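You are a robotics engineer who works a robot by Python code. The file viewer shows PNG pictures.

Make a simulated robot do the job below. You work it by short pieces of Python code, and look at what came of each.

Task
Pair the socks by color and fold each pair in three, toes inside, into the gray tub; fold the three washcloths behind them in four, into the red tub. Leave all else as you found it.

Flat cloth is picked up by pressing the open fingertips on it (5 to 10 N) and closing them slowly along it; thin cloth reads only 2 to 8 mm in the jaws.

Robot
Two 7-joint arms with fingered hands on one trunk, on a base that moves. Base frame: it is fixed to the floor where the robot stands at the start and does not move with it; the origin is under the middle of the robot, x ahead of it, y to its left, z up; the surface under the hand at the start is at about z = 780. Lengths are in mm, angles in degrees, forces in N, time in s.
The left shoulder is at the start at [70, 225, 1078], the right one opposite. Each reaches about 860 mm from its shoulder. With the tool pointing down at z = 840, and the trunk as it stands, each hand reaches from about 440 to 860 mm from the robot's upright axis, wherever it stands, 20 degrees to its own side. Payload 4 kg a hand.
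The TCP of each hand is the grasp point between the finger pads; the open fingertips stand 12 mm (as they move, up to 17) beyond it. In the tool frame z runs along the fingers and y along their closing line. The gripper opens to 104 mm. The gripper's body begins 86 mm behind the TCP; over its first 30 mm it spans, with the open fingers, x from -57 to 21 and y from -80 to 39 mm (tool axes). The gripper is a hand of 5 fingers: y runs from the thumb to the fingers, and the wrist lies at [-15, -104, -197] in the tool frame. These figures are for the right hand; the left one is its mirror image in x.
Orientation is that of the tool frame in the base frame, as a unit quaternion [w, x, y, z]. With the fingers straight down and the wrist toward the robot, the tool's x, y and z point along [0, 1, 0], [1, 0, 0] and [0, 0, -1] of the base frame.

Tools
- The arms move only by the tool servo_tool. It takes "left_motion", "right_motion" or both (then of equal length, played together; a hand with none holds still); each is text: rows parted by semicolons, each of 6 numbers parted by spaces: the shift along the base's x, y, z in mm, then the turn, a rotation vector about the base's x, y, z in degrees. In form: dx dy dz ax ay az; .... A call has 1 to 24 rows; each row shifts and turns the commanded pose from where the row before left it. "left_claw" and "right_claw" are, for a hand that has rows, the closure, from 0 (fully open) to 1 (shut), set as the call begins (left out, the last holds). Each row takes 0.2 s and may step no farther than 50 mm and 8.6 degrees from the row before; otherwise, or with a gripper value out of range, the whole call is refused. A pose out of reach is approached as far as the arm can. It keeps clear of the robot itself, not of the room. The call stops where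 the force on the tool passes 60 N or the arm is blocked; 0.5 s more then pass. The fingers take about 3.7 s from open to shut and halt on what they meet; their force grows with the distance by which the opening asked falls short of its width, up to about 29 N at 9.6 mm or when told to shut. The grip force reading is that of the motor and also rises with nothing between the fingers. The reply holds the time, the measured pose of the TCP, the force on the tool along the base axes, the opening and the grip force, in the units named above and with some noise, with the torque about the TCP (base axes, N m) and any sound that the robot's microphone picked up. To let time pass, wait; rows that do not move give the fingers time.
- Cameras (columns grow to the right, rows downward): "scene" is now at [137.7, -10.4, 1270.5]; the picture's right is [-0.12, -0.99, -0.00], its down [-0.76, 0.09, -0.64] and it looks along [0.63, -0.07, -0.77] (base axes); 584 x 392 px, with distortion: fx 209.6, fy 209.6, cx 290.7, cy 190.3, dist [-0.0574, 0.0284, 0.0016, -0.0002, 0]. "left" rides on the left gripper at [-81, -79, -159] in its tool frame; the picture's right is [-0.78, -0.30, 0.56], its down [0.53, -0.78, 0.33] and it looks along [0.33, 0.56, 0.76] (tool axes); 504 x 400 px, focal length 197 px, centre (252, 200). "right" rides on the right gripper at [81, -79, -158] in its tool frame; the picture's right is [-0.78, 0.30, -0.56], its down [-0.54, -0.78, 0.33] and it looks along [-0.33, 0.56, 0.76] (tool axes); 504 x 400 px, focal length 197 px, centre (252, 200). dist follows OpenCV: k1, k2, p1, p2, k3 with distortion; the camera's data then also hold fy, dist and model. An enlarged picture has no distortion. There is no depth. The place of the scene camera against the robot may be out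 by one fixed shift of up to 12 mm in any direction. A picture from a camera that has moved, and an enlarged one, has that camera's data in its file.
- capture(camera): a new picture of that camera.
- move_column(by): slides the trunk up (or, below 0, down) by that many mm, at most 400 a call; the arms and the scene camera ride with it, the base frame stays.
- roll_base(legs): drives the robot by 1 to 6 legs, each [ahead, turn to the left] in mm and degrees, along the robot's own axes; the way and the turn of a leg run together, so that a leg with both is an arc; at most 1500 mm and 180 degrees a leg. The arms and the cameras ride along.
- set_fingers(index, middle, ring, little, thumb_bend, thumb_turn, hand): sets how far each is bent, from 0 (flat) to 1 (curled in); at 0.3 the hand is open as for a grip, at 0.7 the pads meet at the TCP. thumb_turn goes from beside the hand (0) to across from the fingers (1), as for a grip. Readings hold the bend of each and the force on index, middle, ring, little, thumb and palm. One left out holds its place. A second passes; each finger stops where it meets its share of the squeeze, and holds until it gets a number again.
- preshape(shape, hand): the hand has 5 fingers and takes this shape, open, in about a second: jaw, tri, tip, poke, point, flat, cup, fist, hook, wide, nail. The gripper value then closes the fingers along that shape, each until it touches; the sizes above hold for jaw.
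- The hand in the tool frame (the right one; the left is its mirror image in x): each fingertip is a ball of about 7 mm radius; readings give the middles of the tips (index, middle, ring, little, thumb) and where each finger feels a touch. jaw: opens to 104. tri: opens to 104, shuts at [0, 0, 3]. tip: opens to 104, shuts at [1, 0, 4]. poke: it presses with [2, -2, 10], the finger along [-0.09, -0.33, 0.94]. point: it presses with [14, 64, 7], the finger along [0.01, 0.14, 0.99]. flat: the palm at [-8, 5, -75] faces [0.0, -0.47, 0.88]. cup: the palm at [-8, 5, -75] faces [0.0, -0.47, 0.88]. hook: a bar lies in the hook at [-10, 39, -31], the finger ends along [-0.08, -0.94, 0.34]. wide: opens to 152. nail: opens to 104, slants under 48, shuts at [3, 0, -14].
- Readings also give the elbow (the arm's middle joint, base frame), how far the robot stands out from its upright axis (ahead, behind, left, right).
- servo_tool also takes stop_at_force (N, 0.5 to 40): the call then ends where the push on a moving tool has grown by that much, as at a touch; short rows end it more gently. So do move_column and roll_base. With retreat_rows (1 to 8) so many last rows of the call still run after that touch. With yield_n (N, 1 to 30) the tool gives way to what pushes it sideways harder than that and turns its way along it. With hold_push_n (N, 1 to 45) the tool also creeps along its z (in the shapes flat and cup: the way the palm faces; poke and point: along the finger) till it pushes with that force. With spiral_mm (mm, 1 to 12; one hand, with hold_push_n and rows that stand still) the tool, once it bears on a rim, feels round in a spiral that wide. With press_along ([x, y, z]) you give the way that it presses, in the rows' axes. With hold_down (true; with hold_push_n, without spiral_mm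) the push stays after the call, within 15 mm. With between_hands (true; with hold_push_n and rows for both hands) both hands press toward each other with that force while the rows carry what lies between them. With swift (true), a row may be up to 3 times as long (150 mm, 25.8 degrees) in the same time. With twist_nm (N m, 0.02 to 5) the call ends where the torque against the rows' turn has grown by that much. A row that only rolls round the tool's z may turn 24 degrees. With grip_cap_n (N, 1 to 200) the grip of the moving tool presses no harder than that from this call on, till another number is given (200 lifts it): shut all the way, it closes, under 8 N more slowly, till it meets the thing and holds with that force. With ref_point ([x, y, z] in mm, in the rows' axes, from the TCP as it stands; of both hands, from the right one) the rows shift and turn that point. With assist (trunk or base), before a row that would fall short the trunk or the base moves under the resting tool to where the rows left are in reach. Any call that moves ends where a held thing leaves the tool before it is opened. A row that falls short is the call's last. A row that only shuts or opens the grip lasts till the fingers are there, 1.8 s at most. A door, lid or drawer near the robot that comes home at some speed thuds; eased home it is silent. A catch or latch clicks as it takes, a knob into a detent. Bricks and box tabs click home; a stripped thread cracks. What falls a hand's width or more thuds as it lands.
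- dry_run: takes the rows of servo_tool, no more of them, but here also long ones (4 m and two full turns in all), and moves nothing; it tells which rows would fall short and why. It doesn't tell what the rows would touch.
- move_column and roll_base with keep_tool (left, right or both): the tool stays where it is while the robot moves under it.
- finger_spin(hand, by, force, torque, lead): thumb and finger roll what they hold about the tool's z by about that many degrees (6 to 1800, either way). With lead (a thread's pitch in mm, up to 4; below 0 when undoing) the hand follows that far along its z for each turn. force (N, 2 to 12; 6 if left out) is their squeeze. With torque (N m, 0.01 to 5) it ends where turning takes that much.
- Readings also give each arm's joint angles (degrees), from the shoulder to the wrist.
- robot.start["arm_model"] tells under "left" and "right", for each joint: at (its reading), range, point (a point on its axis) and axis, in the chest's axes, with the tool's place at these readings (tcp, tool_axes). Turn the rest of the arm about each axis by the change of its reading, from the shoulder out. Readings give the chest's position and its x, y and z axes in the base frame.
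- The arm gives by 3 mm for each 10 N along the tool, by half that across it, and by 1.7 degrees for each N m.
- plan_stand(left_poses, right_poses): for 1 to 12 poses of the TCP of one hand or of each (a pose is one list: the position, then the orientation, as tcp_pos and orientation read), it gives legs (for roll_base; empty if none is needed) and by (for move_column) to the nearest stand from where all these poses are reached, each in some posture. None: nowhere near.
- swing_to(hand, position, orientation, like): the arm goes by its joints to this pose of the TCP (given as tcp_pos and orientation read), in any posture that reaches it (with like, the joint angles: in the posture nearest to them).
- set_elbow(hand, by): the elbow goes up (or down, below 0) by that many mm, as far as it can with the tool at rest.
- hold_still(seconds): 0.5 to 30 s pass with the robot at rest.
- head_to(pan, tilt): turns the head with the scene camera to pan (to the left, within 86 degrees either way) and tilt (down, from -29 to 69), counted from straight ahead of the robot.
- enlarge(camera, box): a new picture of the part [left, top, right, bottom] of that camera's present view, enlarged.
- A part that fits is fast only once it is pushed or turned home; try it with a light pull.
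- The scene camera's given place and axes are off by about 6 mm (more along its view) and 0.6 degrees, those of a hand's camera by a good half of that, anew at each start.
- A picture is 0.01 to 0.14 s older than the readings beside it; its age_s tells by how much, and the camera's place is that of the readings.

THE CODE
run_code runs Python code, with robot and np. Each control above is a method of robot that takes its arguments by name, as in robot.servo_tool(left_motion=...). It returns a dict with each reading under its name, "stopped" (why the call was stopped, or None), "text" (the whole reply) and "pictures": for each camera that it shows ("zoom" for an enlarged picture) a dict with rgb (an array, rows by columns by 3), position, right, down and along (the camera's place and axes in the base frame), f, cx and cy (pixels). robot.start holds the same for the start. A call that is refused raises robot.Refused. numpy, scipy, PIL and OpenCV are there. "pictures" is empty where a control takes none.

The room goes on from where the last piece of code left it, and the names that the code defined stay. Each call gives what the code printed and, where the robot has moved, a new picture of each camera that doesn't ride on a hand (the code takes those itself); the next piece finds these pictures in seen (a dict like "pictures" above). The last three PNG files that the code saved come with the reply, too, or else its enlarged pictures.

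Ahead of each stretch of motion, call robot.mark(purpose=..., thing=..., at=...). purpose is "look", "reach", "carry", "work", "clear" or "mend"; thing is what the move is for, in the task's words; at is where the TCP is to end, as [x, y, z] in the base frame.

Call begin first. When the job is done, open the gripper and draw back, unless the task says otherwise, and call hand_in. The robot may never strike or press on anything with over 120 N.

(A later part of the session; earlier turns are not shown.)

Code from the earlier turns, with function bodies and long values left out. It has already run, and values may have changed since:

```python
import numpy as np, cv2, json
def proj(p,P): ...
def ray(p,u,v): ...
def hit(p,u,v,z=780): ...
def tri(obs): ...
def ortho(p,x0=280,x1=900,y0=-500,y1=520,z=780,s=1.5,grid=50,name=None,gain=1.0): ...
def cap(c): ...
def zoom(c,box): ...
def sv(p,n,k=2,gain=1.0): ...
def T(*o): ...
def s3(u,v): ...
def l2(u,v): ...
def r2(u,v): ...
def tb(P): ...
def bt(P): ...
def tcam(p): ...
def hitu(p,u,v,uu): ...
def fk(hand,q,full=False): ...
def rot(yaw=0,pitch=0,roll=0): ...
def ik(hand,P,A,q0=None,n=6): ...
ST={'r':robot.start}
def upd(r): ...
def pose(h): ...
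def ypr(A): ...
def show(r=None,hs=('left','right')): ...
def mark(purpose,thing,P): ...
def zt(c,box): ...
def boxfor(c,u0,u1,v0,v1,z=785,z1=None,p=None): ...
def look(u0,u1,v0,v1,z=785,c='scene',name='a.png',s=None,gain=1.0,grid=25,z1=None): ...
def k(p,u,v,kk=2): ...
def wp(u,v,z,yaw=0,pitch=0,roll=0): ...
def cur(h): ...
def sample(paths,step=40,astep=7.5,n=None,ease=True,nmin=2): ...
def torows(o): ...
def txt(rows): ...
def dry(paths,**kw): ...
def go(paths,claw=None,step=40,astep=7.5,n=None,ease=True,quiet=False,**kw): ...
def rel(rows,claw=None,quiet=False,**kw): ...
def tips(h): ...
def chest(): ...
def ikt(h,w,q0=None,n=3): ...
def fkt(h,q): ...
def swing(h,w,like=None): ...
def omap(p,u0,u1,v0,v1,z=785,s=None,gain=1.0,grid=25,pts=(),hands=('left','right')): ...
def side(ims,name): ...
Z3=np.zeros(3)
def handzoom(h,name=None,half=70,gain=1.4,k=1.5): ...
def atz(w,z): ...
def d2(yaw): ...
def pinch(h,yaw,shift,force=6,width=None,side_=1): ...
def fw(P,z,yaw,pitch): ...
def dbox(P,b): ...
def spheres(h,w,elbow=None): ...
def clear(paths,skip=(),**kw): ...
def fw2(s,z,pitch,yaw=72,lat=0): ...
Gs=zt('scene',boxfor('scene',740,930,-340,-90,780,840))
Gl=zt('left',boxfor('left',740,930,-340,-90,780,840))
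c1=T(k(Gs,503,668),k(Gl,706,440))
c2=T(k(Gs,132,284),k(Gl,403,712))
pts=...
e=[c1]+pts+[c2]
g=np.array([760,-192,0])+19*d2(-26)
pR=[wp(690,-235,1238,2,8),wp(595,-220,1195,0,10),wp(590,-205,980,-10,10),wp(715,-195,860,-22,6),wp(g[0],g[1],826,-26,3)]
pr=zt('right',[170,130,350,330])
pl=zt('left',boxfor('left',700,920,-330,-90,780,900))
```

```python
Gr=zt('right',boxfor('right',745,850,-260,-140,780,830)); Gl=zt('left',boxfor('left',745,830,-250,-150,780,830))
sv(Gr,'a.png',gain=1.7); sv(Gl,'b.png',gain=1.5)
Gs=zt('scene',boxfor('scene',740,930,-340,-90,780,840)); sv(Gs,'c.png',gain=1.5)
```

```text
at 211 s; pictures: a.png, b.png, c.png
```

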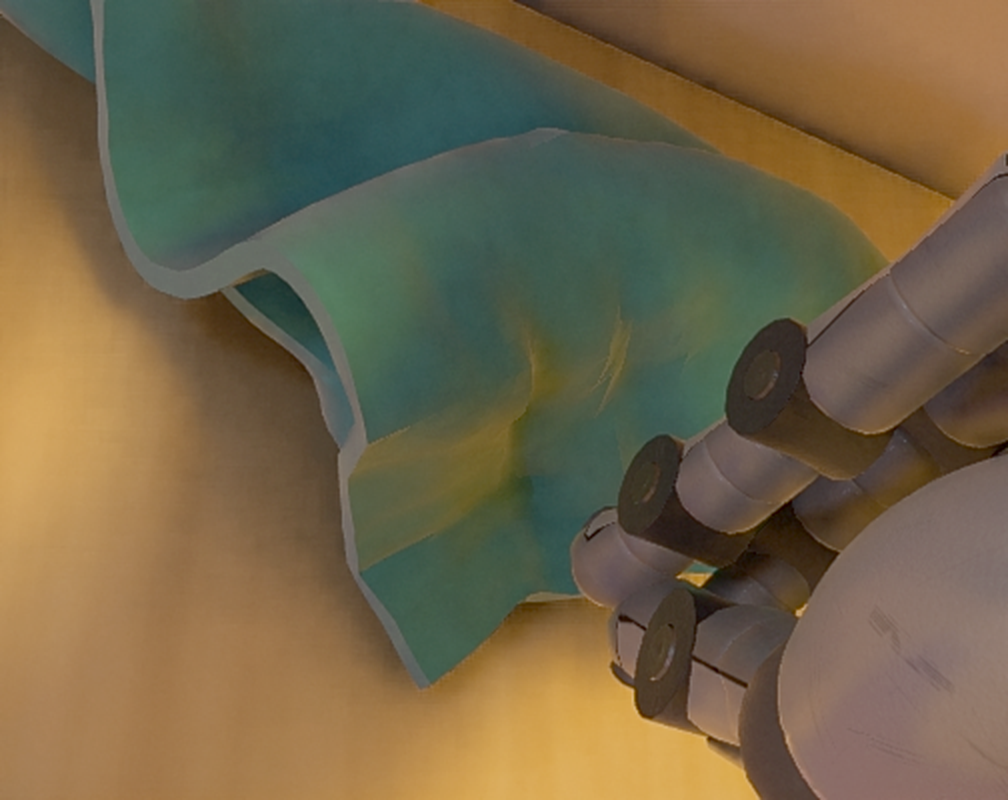

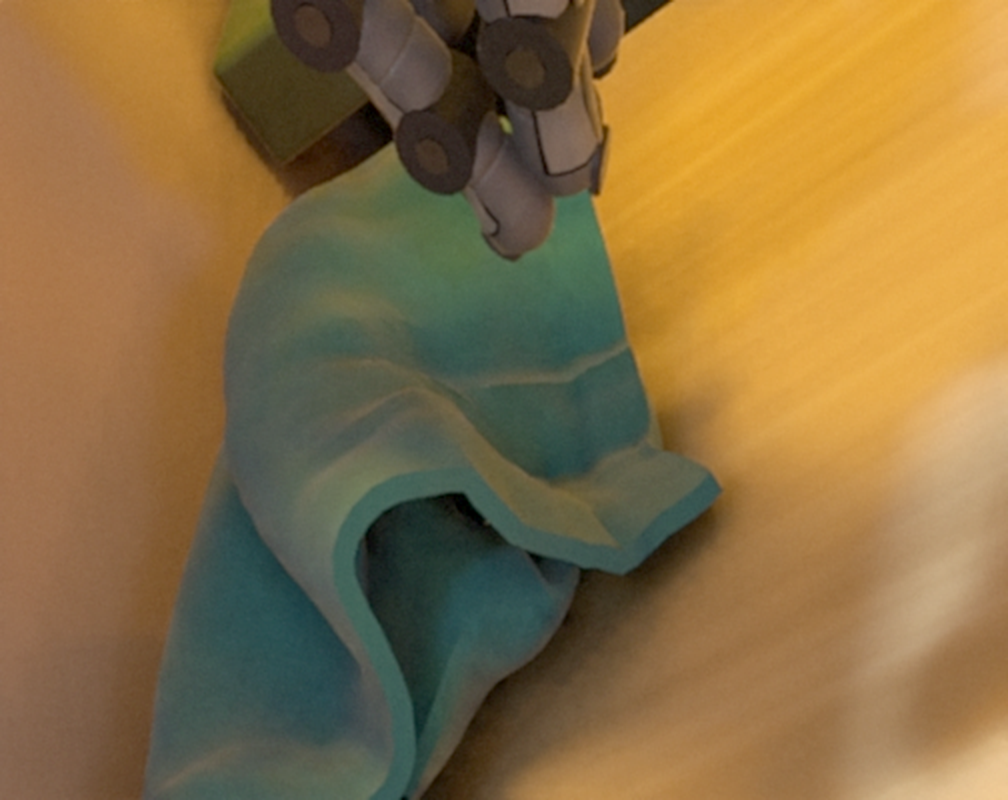

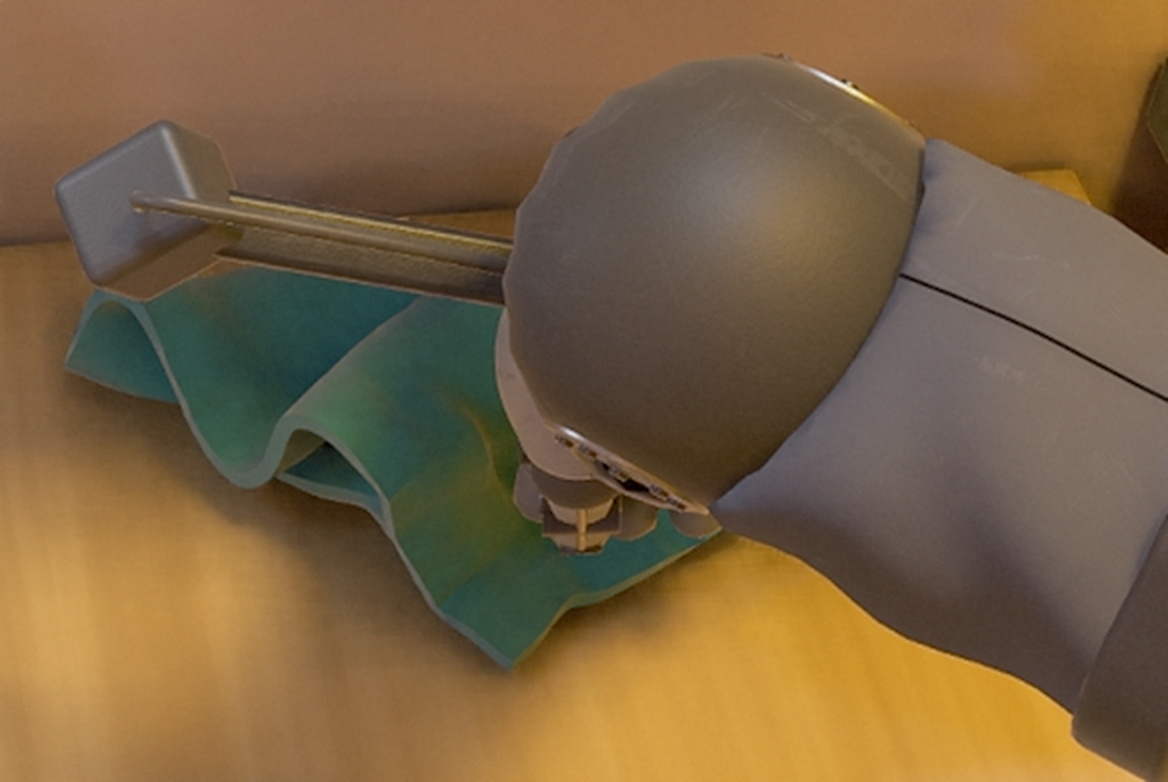

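```python
for a,b,c in [((427,684),(718,484),(513,664)),((361,570),(620,548),(441,610)),((527,594),(655,446),(569,602))]:
    T(k(Gr,*a),k(Gl,*b),k(Gs,*c))
side([omap(Gr,730,850,-260,-140,788,gain=1.6,hands=['right']),omap(Gs,730,850,-260,-140,788,gain=1.5,hands=['right'])],'a.png')
```

```text
[ 760. -197.  778.] [array([5.7, 1.2]), array([-8.9,  1. ]), array([-1.7,  7.5])]
[ 775. -181.  785.] [array([6.6, 2.8]), array([-7.1,  1.8]), array([-2.4,  5.2])]
[ 778. -215.  781.] [array([4.4, 3.7]), array([-9.2,  2.6]), array([-0.7,  5.8])]
at 211 s; pictures: a.png
```

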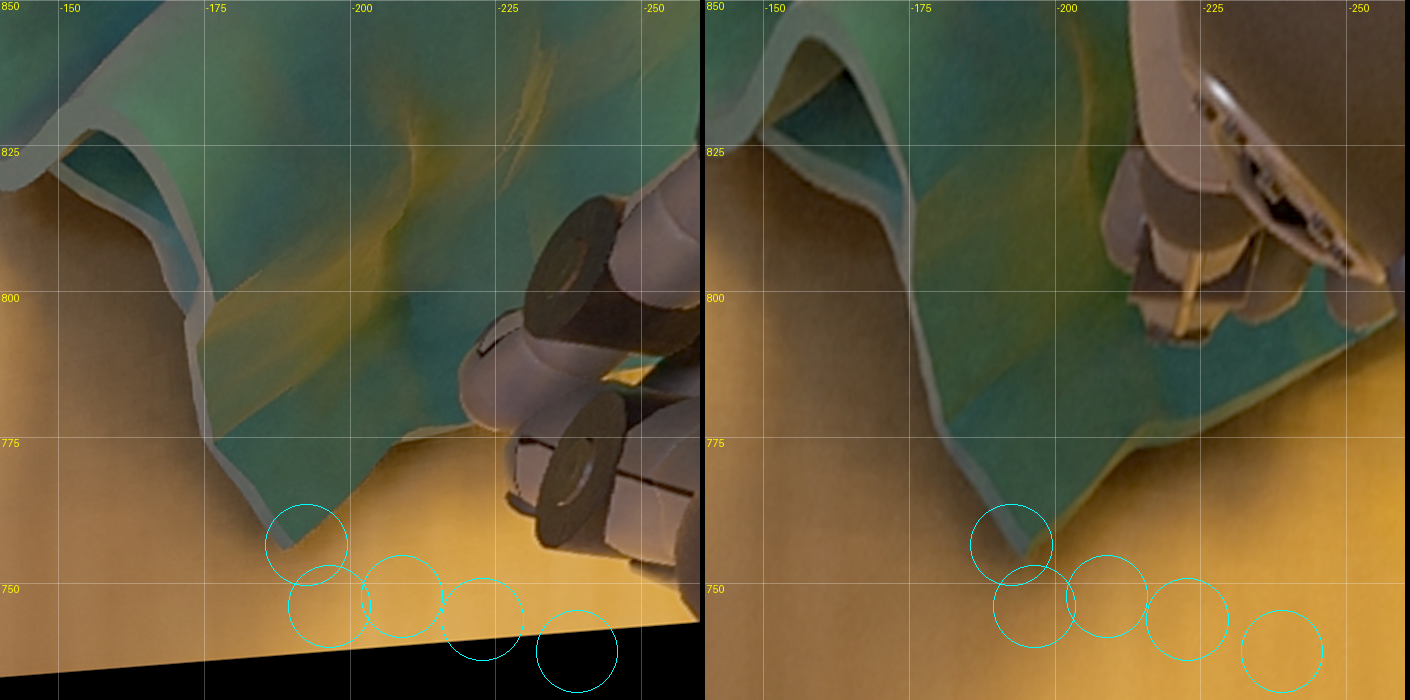

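```python
def tcp_for(tip,loc,yaw,pitch,roll=0):
    P=np.array(tip,float)-rot(yaw,pitch,roll)@np.array(loc,float); return wp(P[0],P[1],P[2],yaw,pitch,roll)
TH_=[0,-22.5,3]
w1=tcp_for([767,-193.5,806],TH_,-5,22); w2=tcp_for([767,-193.5,791],TH_,-5,22)
mark('mend','green washcloth',w2[:3]-[60,0,0])
go({'right':[w1+[-4,0,14,0,0,0],w1]},claw={'right':0.7},step=12,n=6)
print(tips('right').round())
go({'right':[w2]},step=6)
r=rel({'right':[Z3]*2},hold_push_n=3)
print(tips('right').round()); handzoom('right','c.png',half=80,k=2,gain=1.6)
```

```text
t 212.8 stopped None
  right [ 786.6 -194.9  817.4] [-5.  21.7 -0.1] F [0.3 1.  0.2] w 30.7 gf 0.1 ff [0.0, 0.0, 0.0, 0.0, 0.0, 0.0] q [48, 33, -66, 76, 1, -47, 72]
[[ 810. -191.  822.]
 [ 808. -208.  822.]
 [ 806. -225.  826.]
 [ 802. -238.  840.]
 [ 765. -192.  806.]]
t 214.0 stopped None
  right [ 787.  -195.3  805. ] [-4.5 22.3 -0.1] F [0.5 0.8 7.2] w 31.4 gf 0.0 ff [0.0, 0.1, 0.0, 0.0, 0.1, 0.0] q [47, 32, -66, 74, -1, -44, 73]
t 214.9 stopped None
  right [ 786.3 -194.7  805.8] [-4.5 22.2 -0.1] F [-0.1  1.8  2.3] w 30.7 gf 0.1 ff [0.0, 0.0, 0.0, 0.1, 0.0, 0.1] q [47, 32, -66, 75, -1, -45, 73]
[[ 809. -190.  810.]
 [ 809. -208.  812.]
 [ 805. -225.  816.]
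 [ 802. -238.  828.]
 [ 765. -192.  794.]]
at 215 s; pictures: scene, c.png
```

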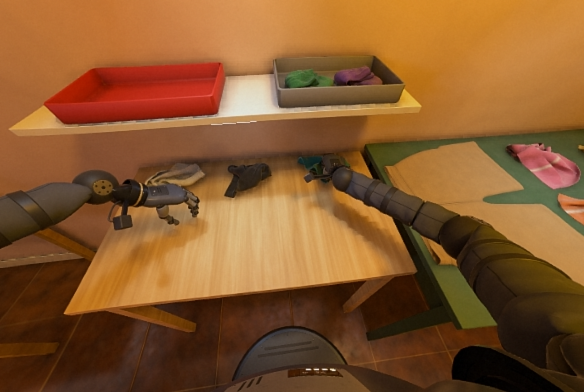

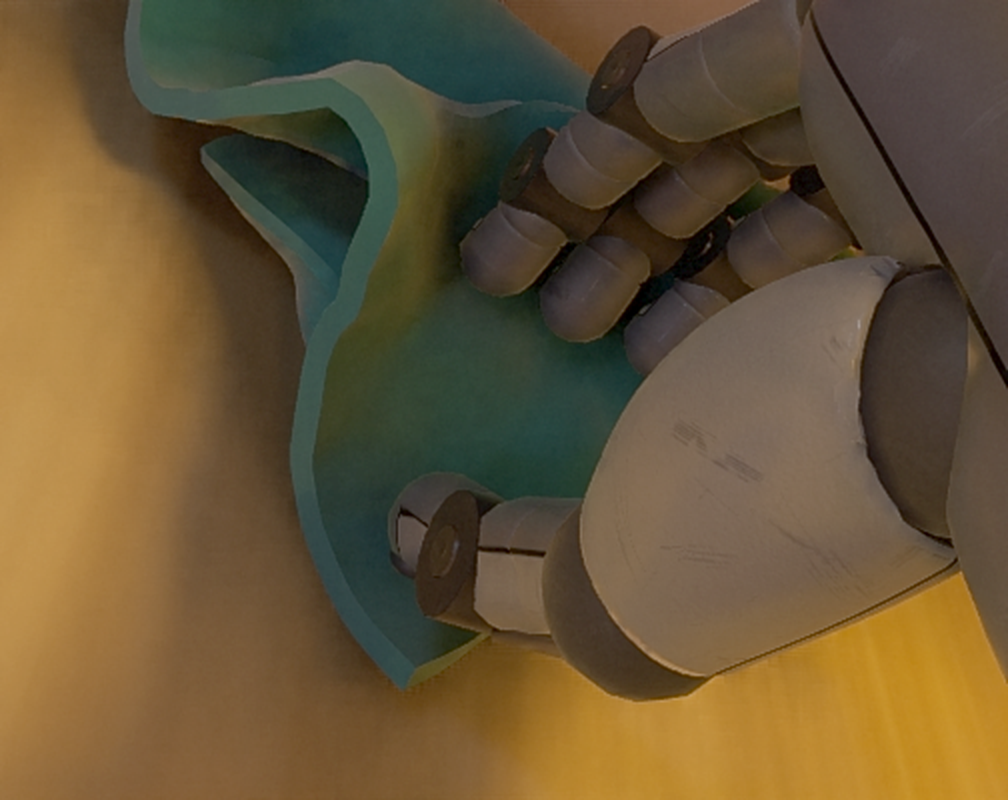

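```python
r=rel({'right':[[-6,0,0]]+[[-11,0,0]]*5+[[-4,0,0]]},hold_push_n=3)
print(tips('right').round()); handzoom('right','c.png',half=110,k=2,gain=1.6)
Gl=zt('left',boxfor('left',660,860,-260,-120,780,840)); sv(Gl,'b.png',gain=1.5)
pr=zt('right',[170,130,350,330]); side([omap(pr,660,800,-260,-120,786,gain=1.6,hands=['right'])],'a.png')
```

```text
t 216.8 stopped None
  right [ 727.2 -195.6  799.4] [-4.6 22.3  0. ] F [ 1.8  0.6 10.2] w 29.4 gf 0.0 ff [0.0, 0.0, 0.1, 0.1, 0.0, 0.1] q [39, 38, -64, 89, -6, -51, 77]
[[ 750. -193.  804.]
 [ 748. -208.  804.]
 [ 746. -224.  807.]
 [ 743. -239.  822.]
 [ 711. -195.  792.]]
at 217 s; pictures: scene, c.png, b.png, a.png
```

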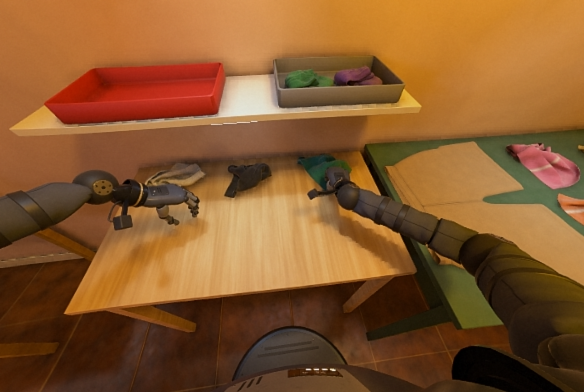

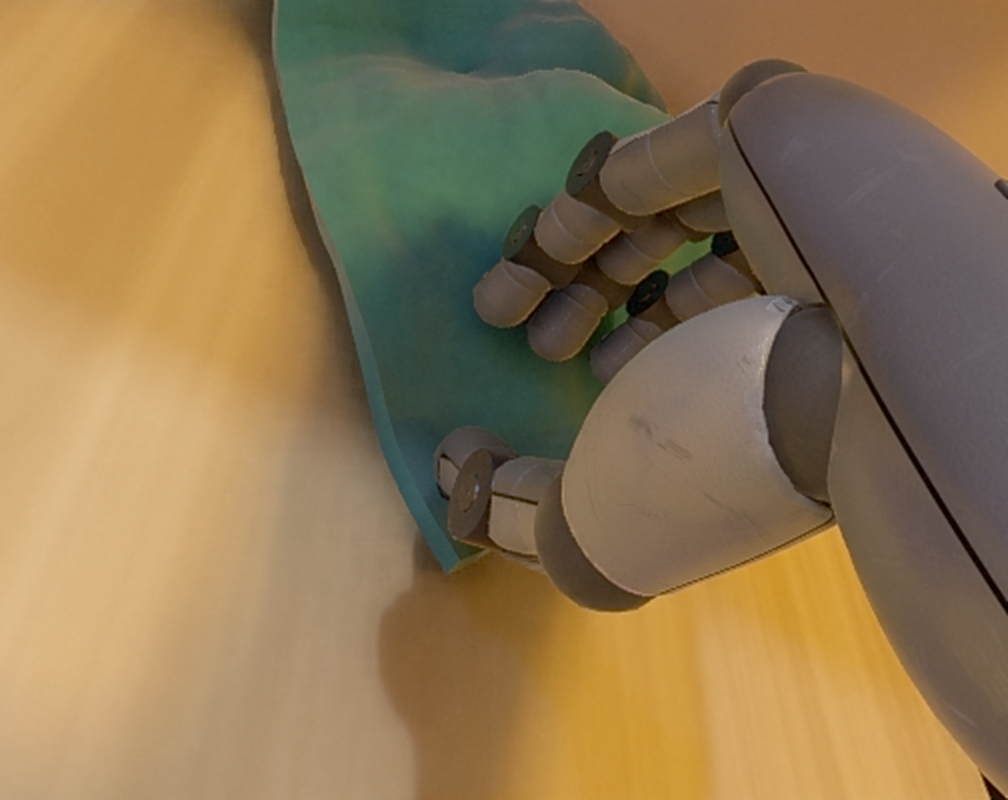

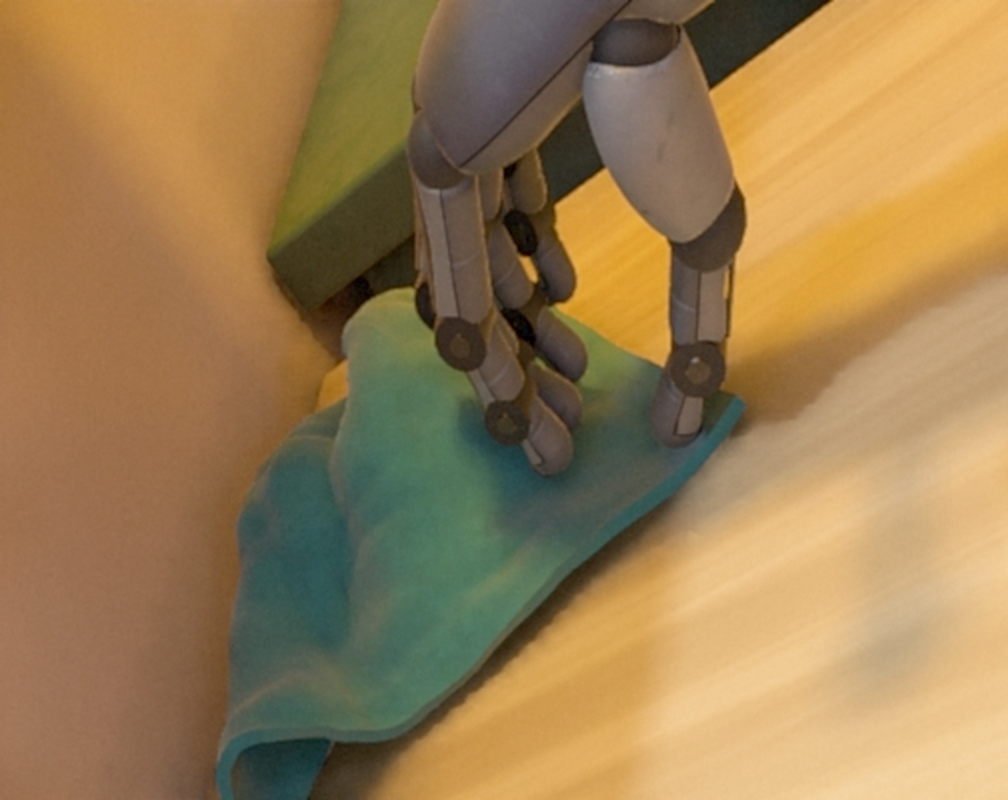

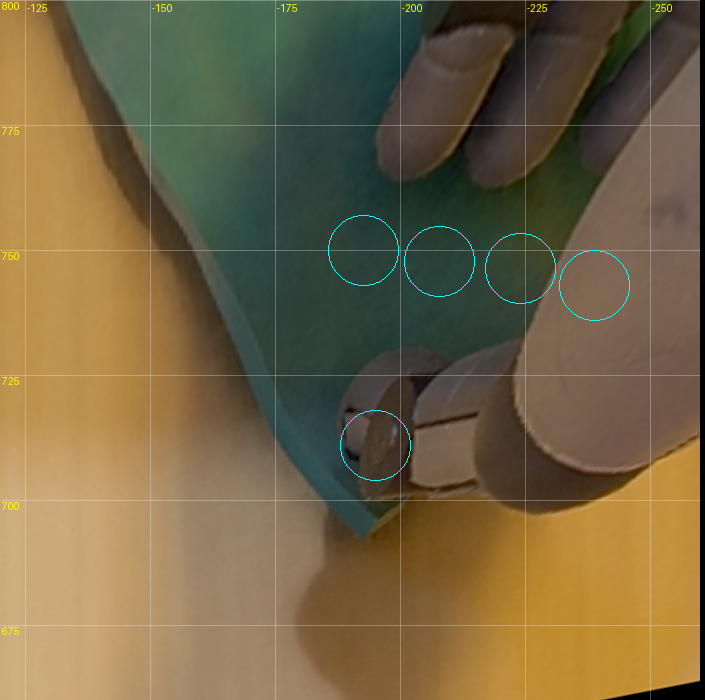

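```python
P,A=pose('right'); th=tips('right')[4]-P
axp=np.cross(d2(-4.6),[0,0,1.])
r=rel({'right':[np.r_[0,0,1.2,-axp*7],np.r_[0,0,1.0,-axp*7],np.r_[0,0,0,-axp*6]]},ref_point=bt(th).round(1).tolist())
print(tips('right').round())
pinch('right',-4.6,6,force=7)
handzoom('right','c.png',half=80,k=2,gain=1.6)
mark('carry','green washcloth',[540,-90,1150])
go({'right':[cur('right')+[-3,0,20,0,2,0],wp(700,-190,860,0,8)]},step=20)
handzoom('right','b.png',half=150,k=2,gain=1.6)
```

```text
t 218.0 stopped None
  right [ 725.7 -195.1  794.2] [-4.8  1.7  0.2] F [-2.2  0.4  4.6] w 31.7 gf 11.9 ff [0.0, 0.0, 0.1, 0.0, 0.0, 0.1] q [50, 35, -66, 80, 28, -58, 56]
[[ 743. -192.  792.]
 [ 745. -208.  791.]
 [ 741. -223.  793.]
 [ 741. -240.  808.]
 [ 702. -193.  792.]]
t 220.6 stopped stopped in row 5 (right hand): the held thing left the tool; the commanded pose is now the measured one
  right [ 733.6 -196.3  794.1] [-4.8  2.6  0.1] F [ 2.2 -1.5  4.7] w 0.0 gf 0.0 ff [0.0, 0.1, 0.0, 0.0, 0.1, 0.0] q [50, 35, -66, 79, 27, -57, 56]
[[5.9, 5.9, 5.0], [-10.9, 3.2, 4.7], [-27.7, 0.6, 1.1], [-42.1, 3.4, -12.1], [-1.1, -4.4, 3.5]]
t 222.2 stopped None
  right [ 698.9 -190.3  857.5] [ 0.1  7.5 -0.2] F [-1.4 -0.1 -1.6] w 0.0 gf 3.1 ff [0.0, 0.0, 0.0, 0.0, 0.0, 0.0] q [49, 43, -64, 98, 25, -62, 58]
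at 222 s; pictures: scene, c.png, b.png
```

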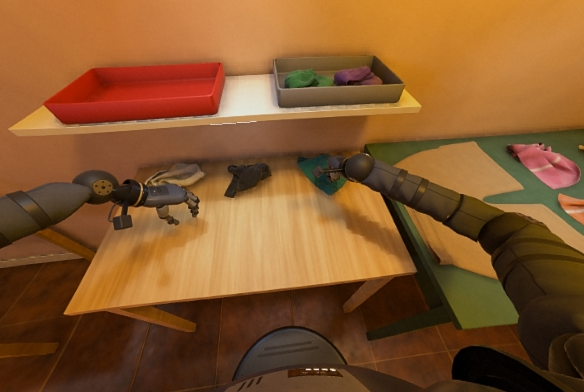

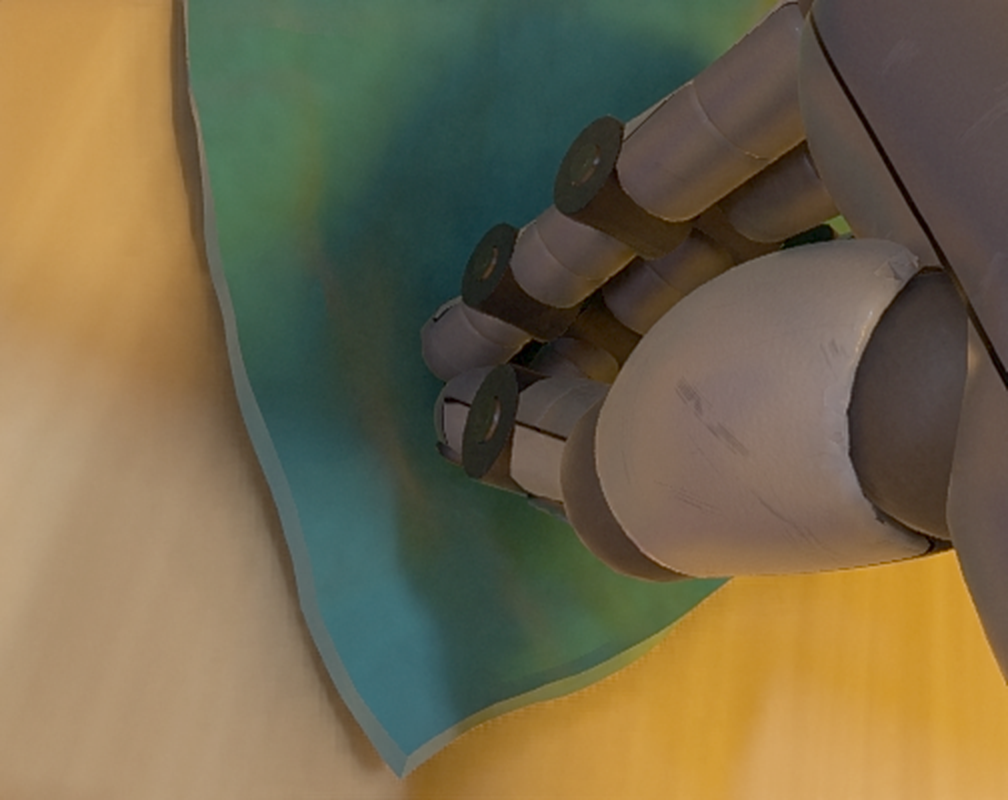

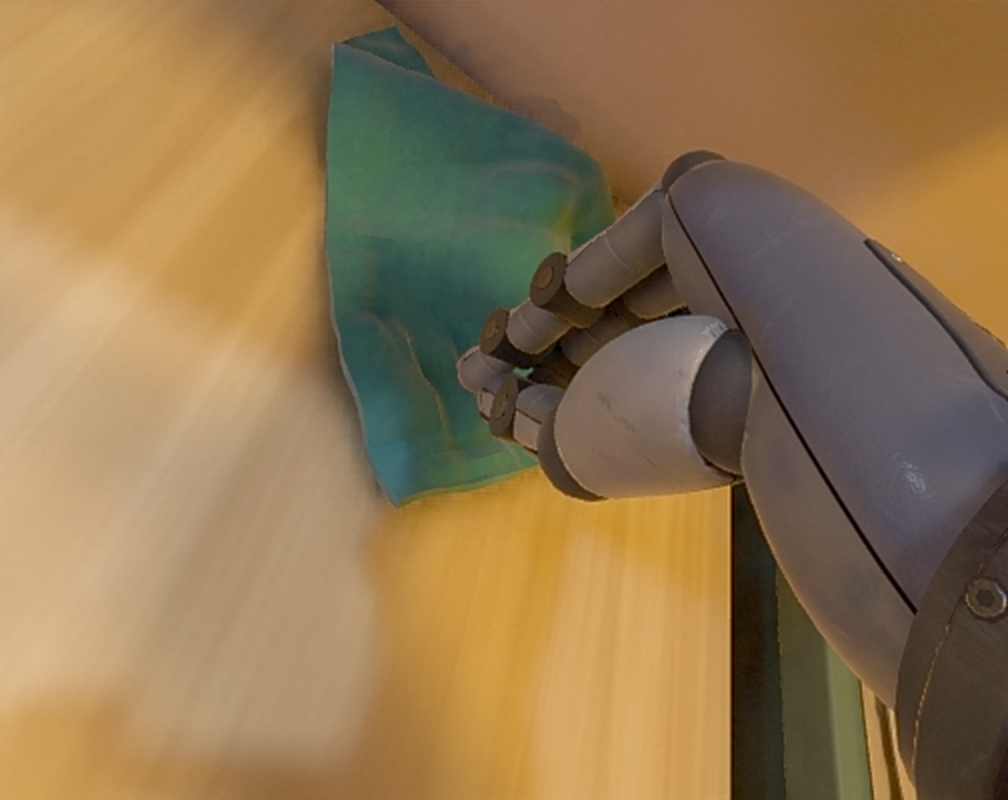

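```python
pr=tcam(cap('right')); ps=look(650,930,-350,-80,z=784,name=None)
side([omap(pr,650,810,-280,-120,784,gain=1.6,hands=[]),omap(ps,650,930,-350,-80,784,gain=1.5,hands=[])],'a.png')
Gl=zt('left',boxfor('left',660,920,-330,-100,780,840)); sv(Gl,'b.png',gain=1.5)
```

```text
at 222 s; pictures: a.png, b.png
```

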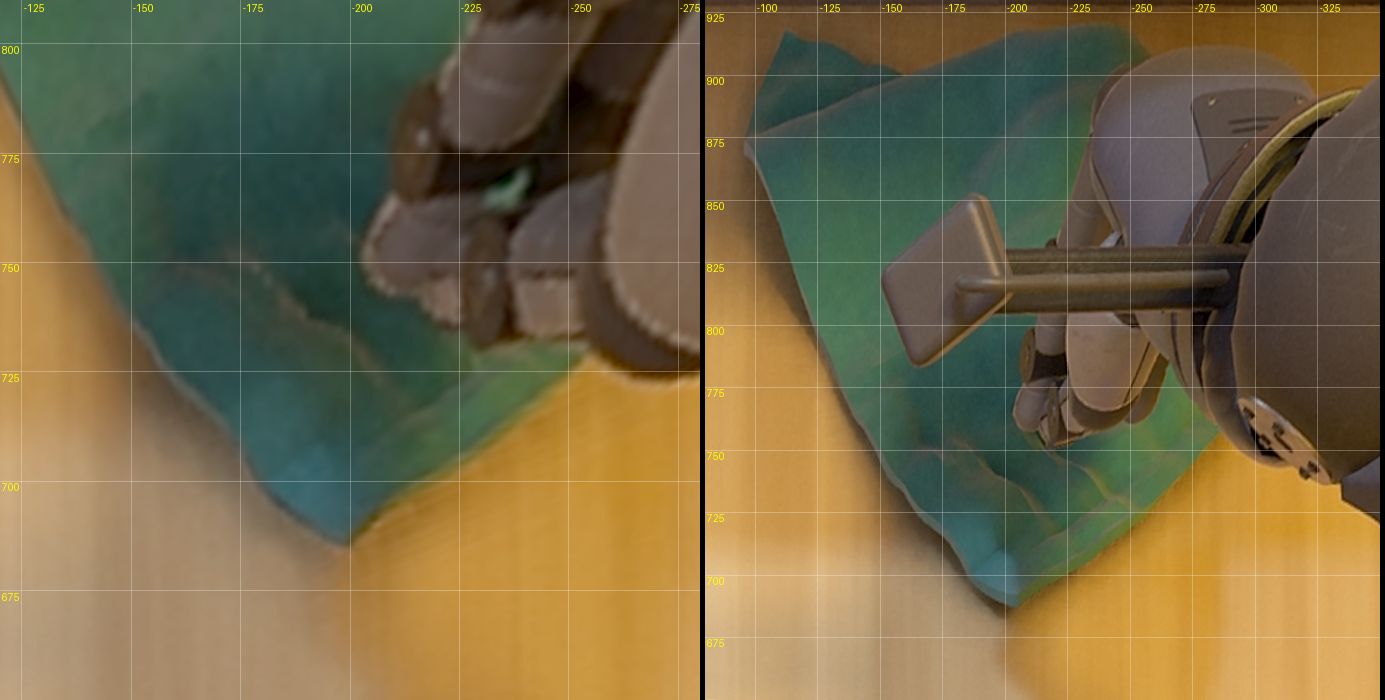

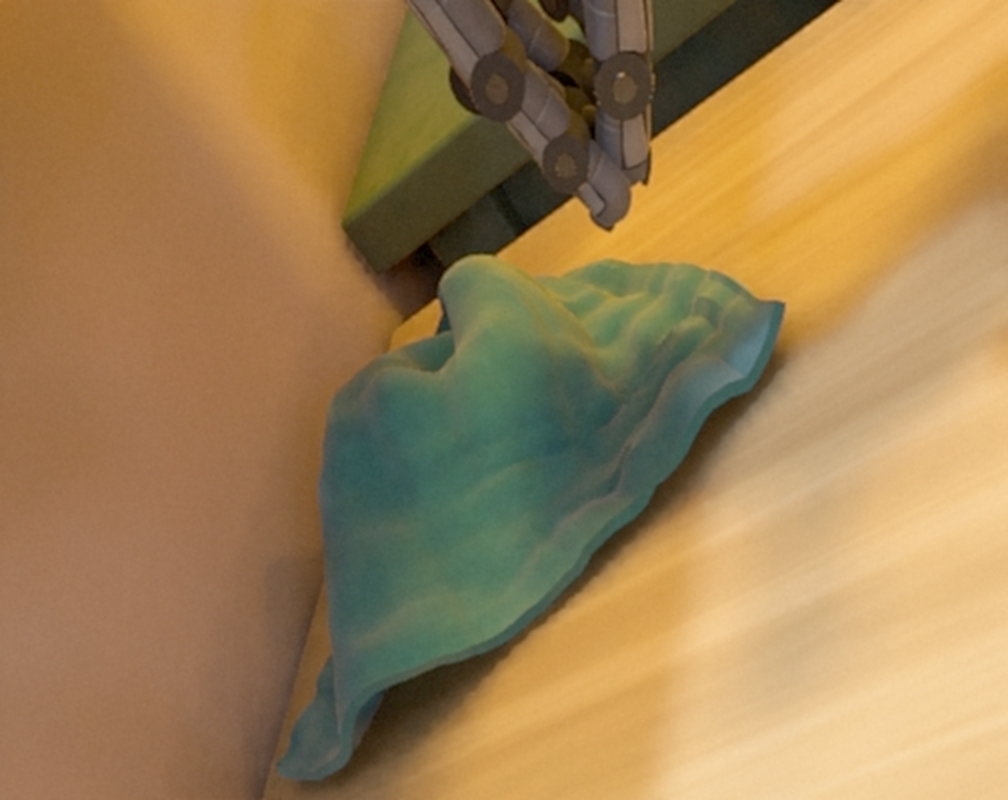

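```python
def edgepose(corner,edge_yaw,hand_yaw,along=20,out=8,half=29,z=795,pitch=4):
    E=np.r_[corner[:2],0]+along*d2(edge_yaw); P=E+(half-out)*d2(hand_yaw); return wp(P[0],P[1],z,hand_yaw,pitch)
def held(h): return ST['r'][h+'_grip_force']>12 and not ST['r']['stopped']
g=edgepose([686,-200],-51,39,z=796)
mark('mend','green washcloth',g[:3])
go({'right':[atz(g,835)+[-6,0,0,-12,2,0],atz(g,812),g]},claw={'right':0.58},step=14,astep=7)
r=rel({'right':[Z3]*3},hold_push_n=7); print(tips('right').round(1))
a=handzoom('right','c.png',half=80,k=1.6,gain=1.6)
r=rel({'right':[d2(39)*2.7]*8+[Z3]*3},claw={'right':1},hold_push_n=7); print(r['right_fingertips'])
b=handzoom('right','c.png',half=80,k=1.6,gain=1.6); side([a,b],'c.png')
```

```text
t 224.4 stopped None
  right [ 715.3 -201.9  795.6] [38.8  4.   0.4] F [-0.9  0.3  0.1] w 45.1 gf 0.0 ff [0.0, 0.0, 0.0, 0.0, 0.0, 0.1] q [56, 43, -74, 73, 79, -35, -15]
t 225.4 stopped None
  right [ 714.8 -201.2  794.7] [38.8  3.9  0.4] F [-2.2 -0.2  8.2] w 44.2 gf 0.1 ff [0.0, 0.0, 0.0, 0.0, 0.0, 0.0] q [56, 42, -74, 73, 79, -35, -15]
[[ 734.  -179.   792.7]
 [ 744.9 -191.8  794. ]
 [ 754.7 -204.6  794.9]
 [ 764.9 -215.6  808.1]
 [ 691.8 -221.   789.2]]
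t 228.1 stopped None
  right [ 732.6 -187.5  794.6] [38.8  4.   0.3] F [-0.2 -0.5  7.1] w 0.0 gf 28.9 ff [0.2, 0.0, 0.1, 0.1, 0.0, 0.0] q [57, 39, -74, 68, 80, -36, -17]
[[6.8, 4.3, 4.5], [-7.5, 3.0, 4.8], [-28.1, 0.1, 0.1], [-42.6, 1.4, -12.0], [-0.3, -12.2, 2.3]]
at 228 s; pictures: scene, c.png
```

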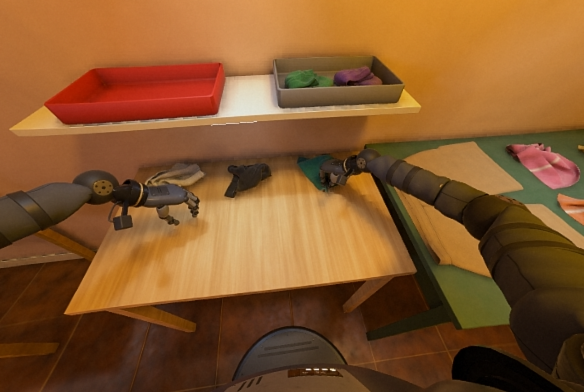

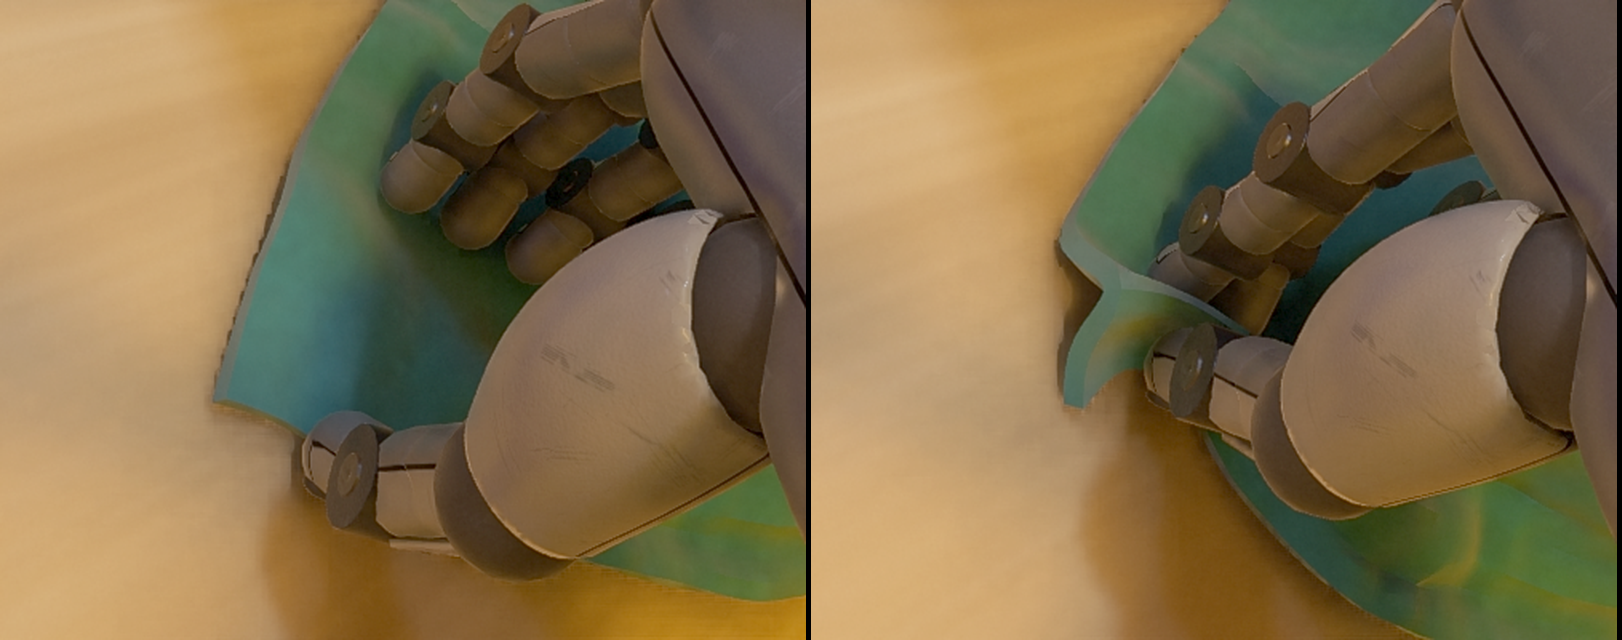

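```python
pR=[wp(715,-180,815,39,3),wp(580,-90,820,39,3),wp(450,-70,815,42,3)]
clear({'right':pR}); r=dry({'right':pR})
mark('carry','green washcloth',pR[-1][:3])
go({'right':pR},step=32)
ps=look(400,850,-300,150,z=784,name='a.png',gain=1.4,grid=50)
pl=tcam(cap('left')); sv(pl,'b.png',gain=1.3)
```

```text
right {'shelf': (65, 1), 'table': (37, 0)}
10 rows: every row is in reach
right fingertips at the last pose, as now bent (base frame): [[415.0, -179.0, 806.0], [420.0, -192.0, 807.0], [427.0, -213.0, 811.0], [435.0, -225.0, 823.0], [404.0, -193.0, 807.0]]
t 231.0 stopped None
  right [449.1 -70.7 811.2] [42.1  2.8 -0. ] F [-1.4  1.9 -0.7] w 0.0 gf 28.2 ff [0.0, 0.0, 0.0, 0.0, 0.0, 0.0] q [36, 51, -77, 129, 19, -56, 43]
at 231 s; pictures: scene, a.png, b.png
```

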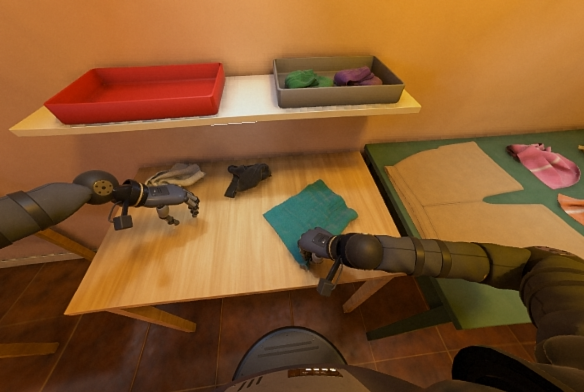

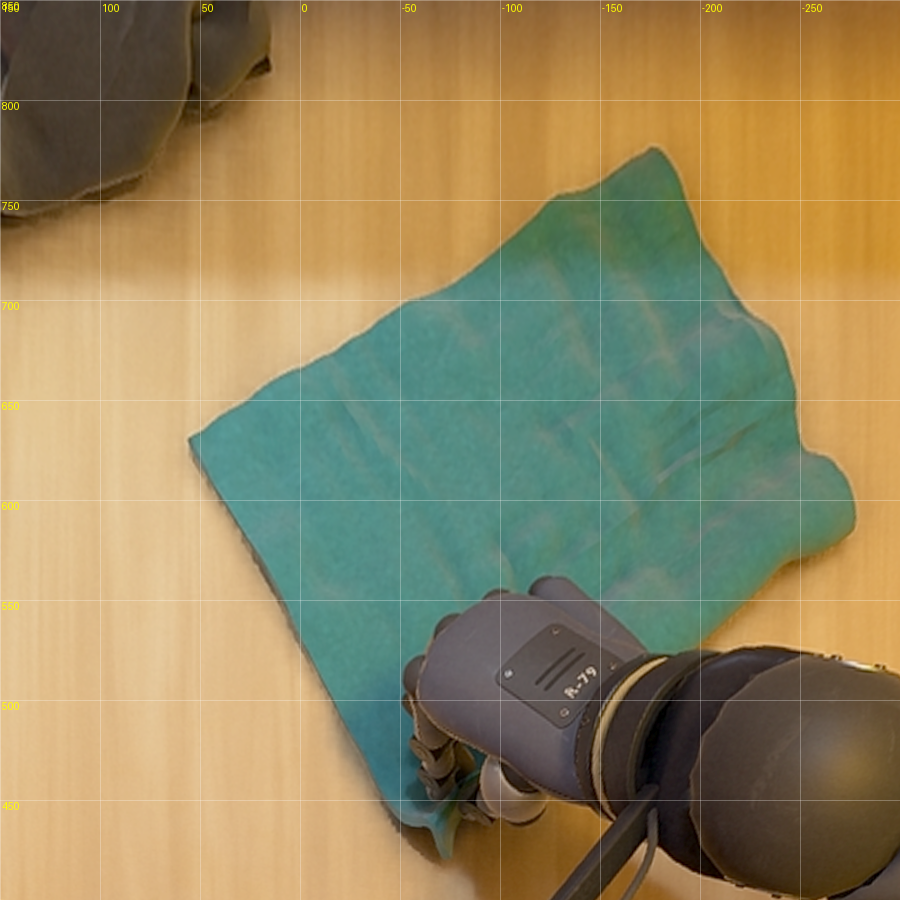

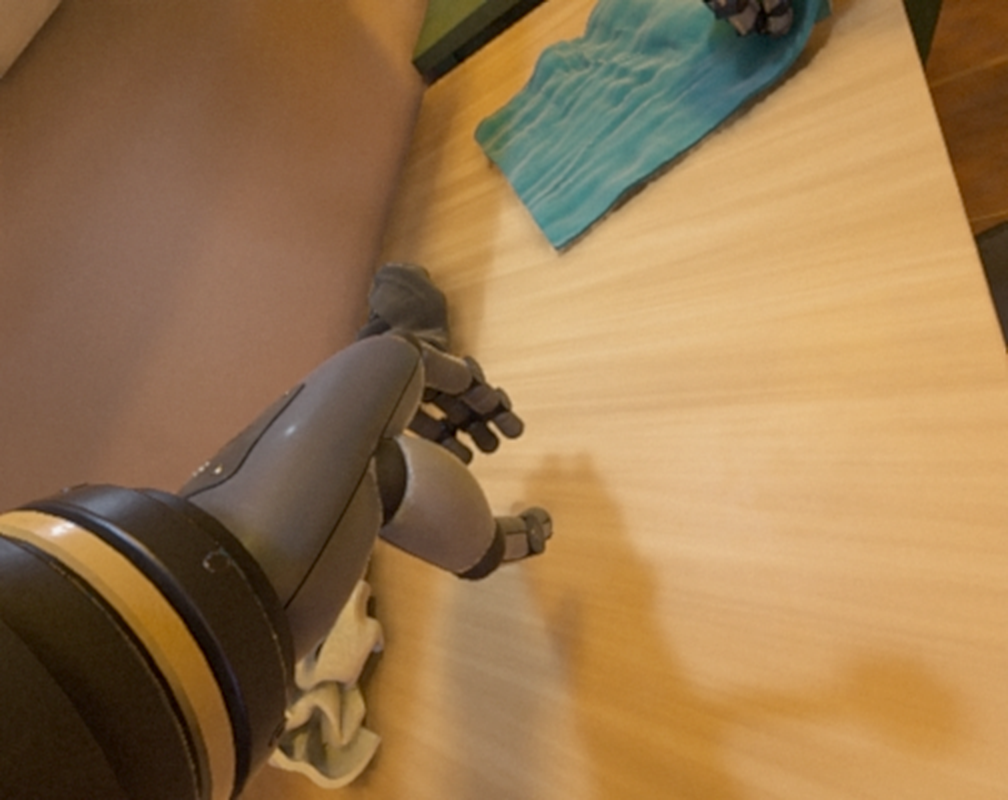

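```python
ps=zt('scene',boxfor('scene',540,800,-300,-120,780,810)); sv(ps,'a.png',gain=1.4)
pl=zt('left',[230,0,420,130]); sv(pl,'b.png',gain=1.3)
pr=tcam(cap('right')); sv(pr,'c.png',gain=1.5)
```

```text
at 231 s; pictures: a.png, b.png, c.png
```

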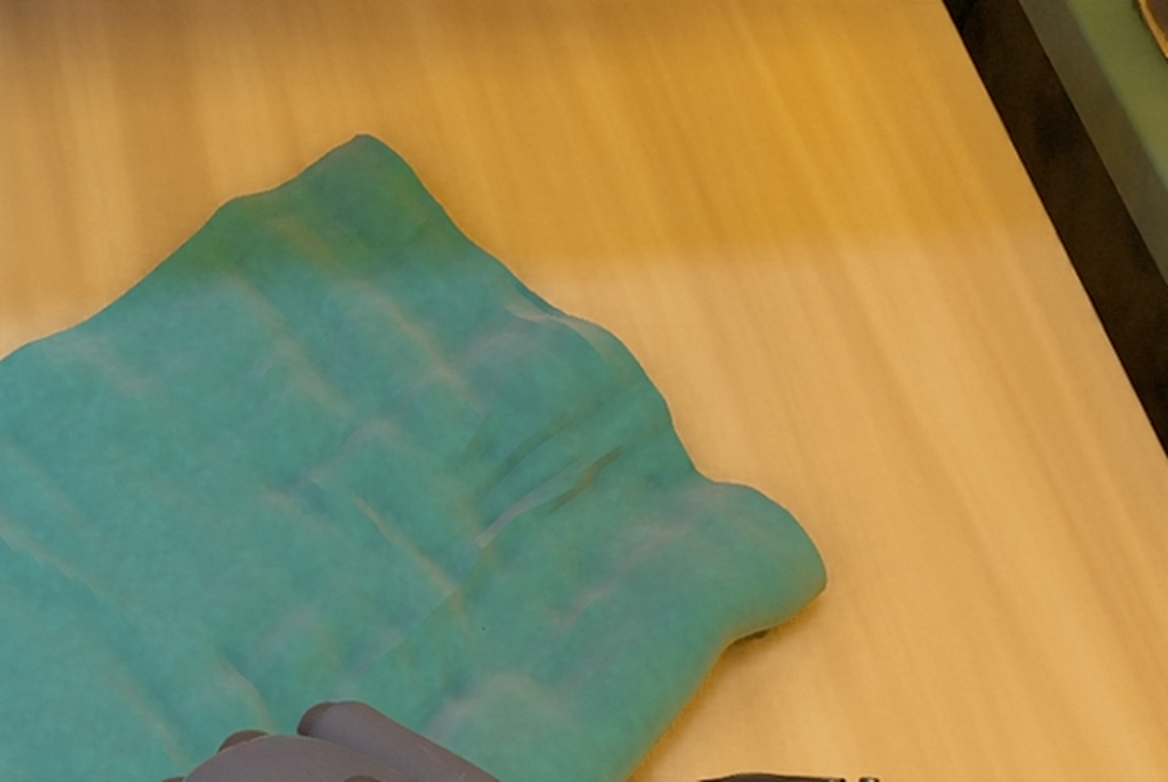

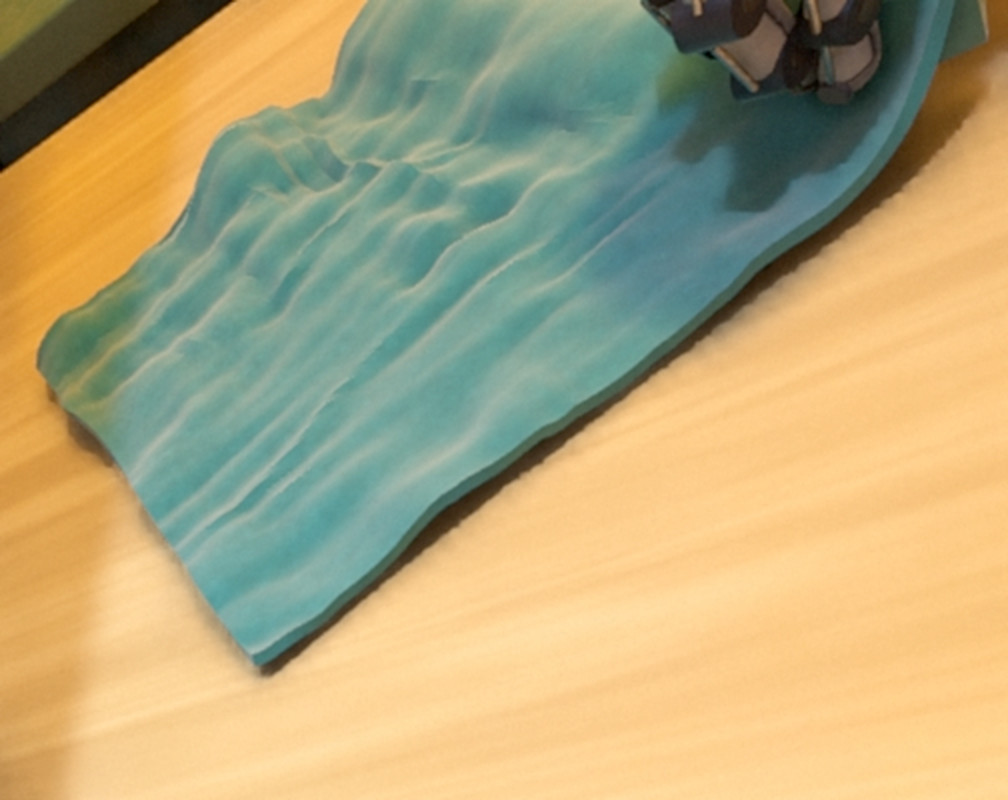

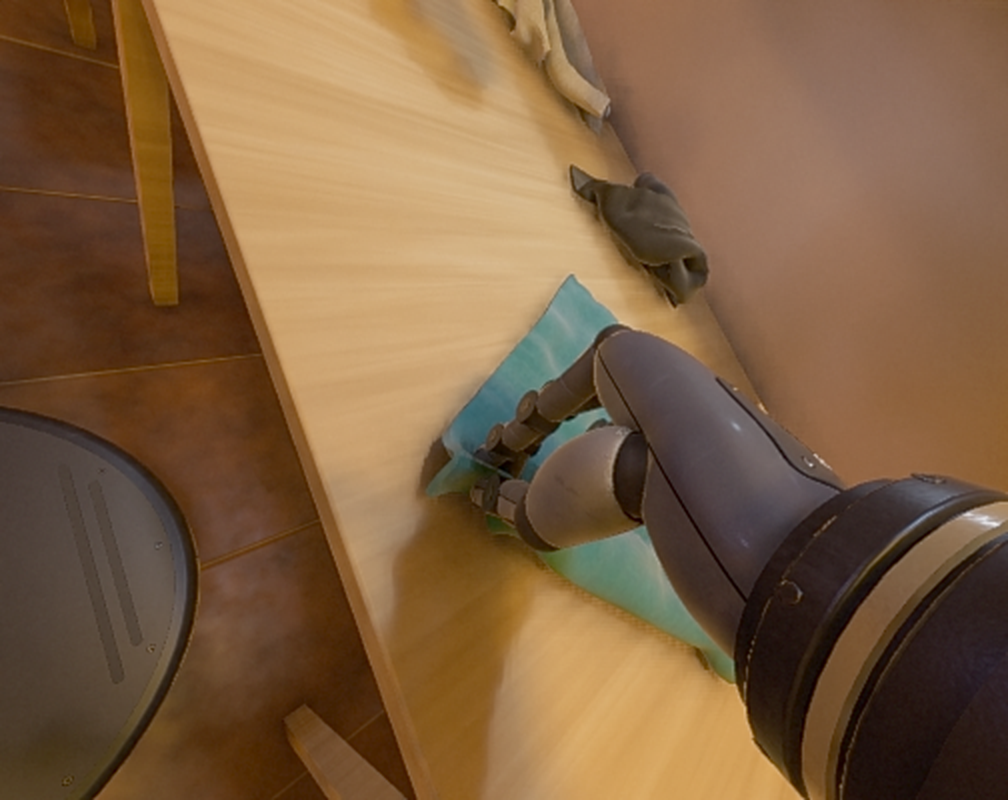

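```python
pl=tcam(cap('left')); a=omap(pl,560,690,-30,100,784,gain=1.3,hands=[])
g=edgepose([629,57],-150,-60,along=24,half=27,z=796)
print(g)
pL=[atz(g,850)+[-10,70,0,0,0,0],atz(g,822)+[0,4,0,0,0,0],atz(g,812)]
clear({'left':pL}); r=dry({'left':pL+[g]})
mark('reach','green washcloth',g[:3])
go({'left':pL},claw={'left':0.61},step=36)
pl=zt('left',[170,130,350,330]); side([a,omap(pl,560,690,-30,100,784,gain=1.3,hands=['left'])],'a.png')
```

```text
[617.71539031  28.54551733 796.         -60.           4.
   0.        ]
left {'table': (54, 8)}
9 rows: every row is in reach
left fingertips at the last pose, as now bent (base frame): [[604.0, -164.0, 794.0], [620.0, -160.0, 794.0], [635.0, -155.0, 798.0], [651.0, -152.0, 811.0], [596.0, -112.0, 791.0]]
t 233.3 stopped None
  left [617.4  28.2 812.1] [-60.2   4.   -0. ] F [0.4 0.7 0.9] w 40.6 gf 0.0 ff [0.1, 0.1, 0.1, 0.0, 0.1, 0.0] q [69, 31, -98, 89, 68, -31, 5]
at 233 s; pictures: scene, a.png
```

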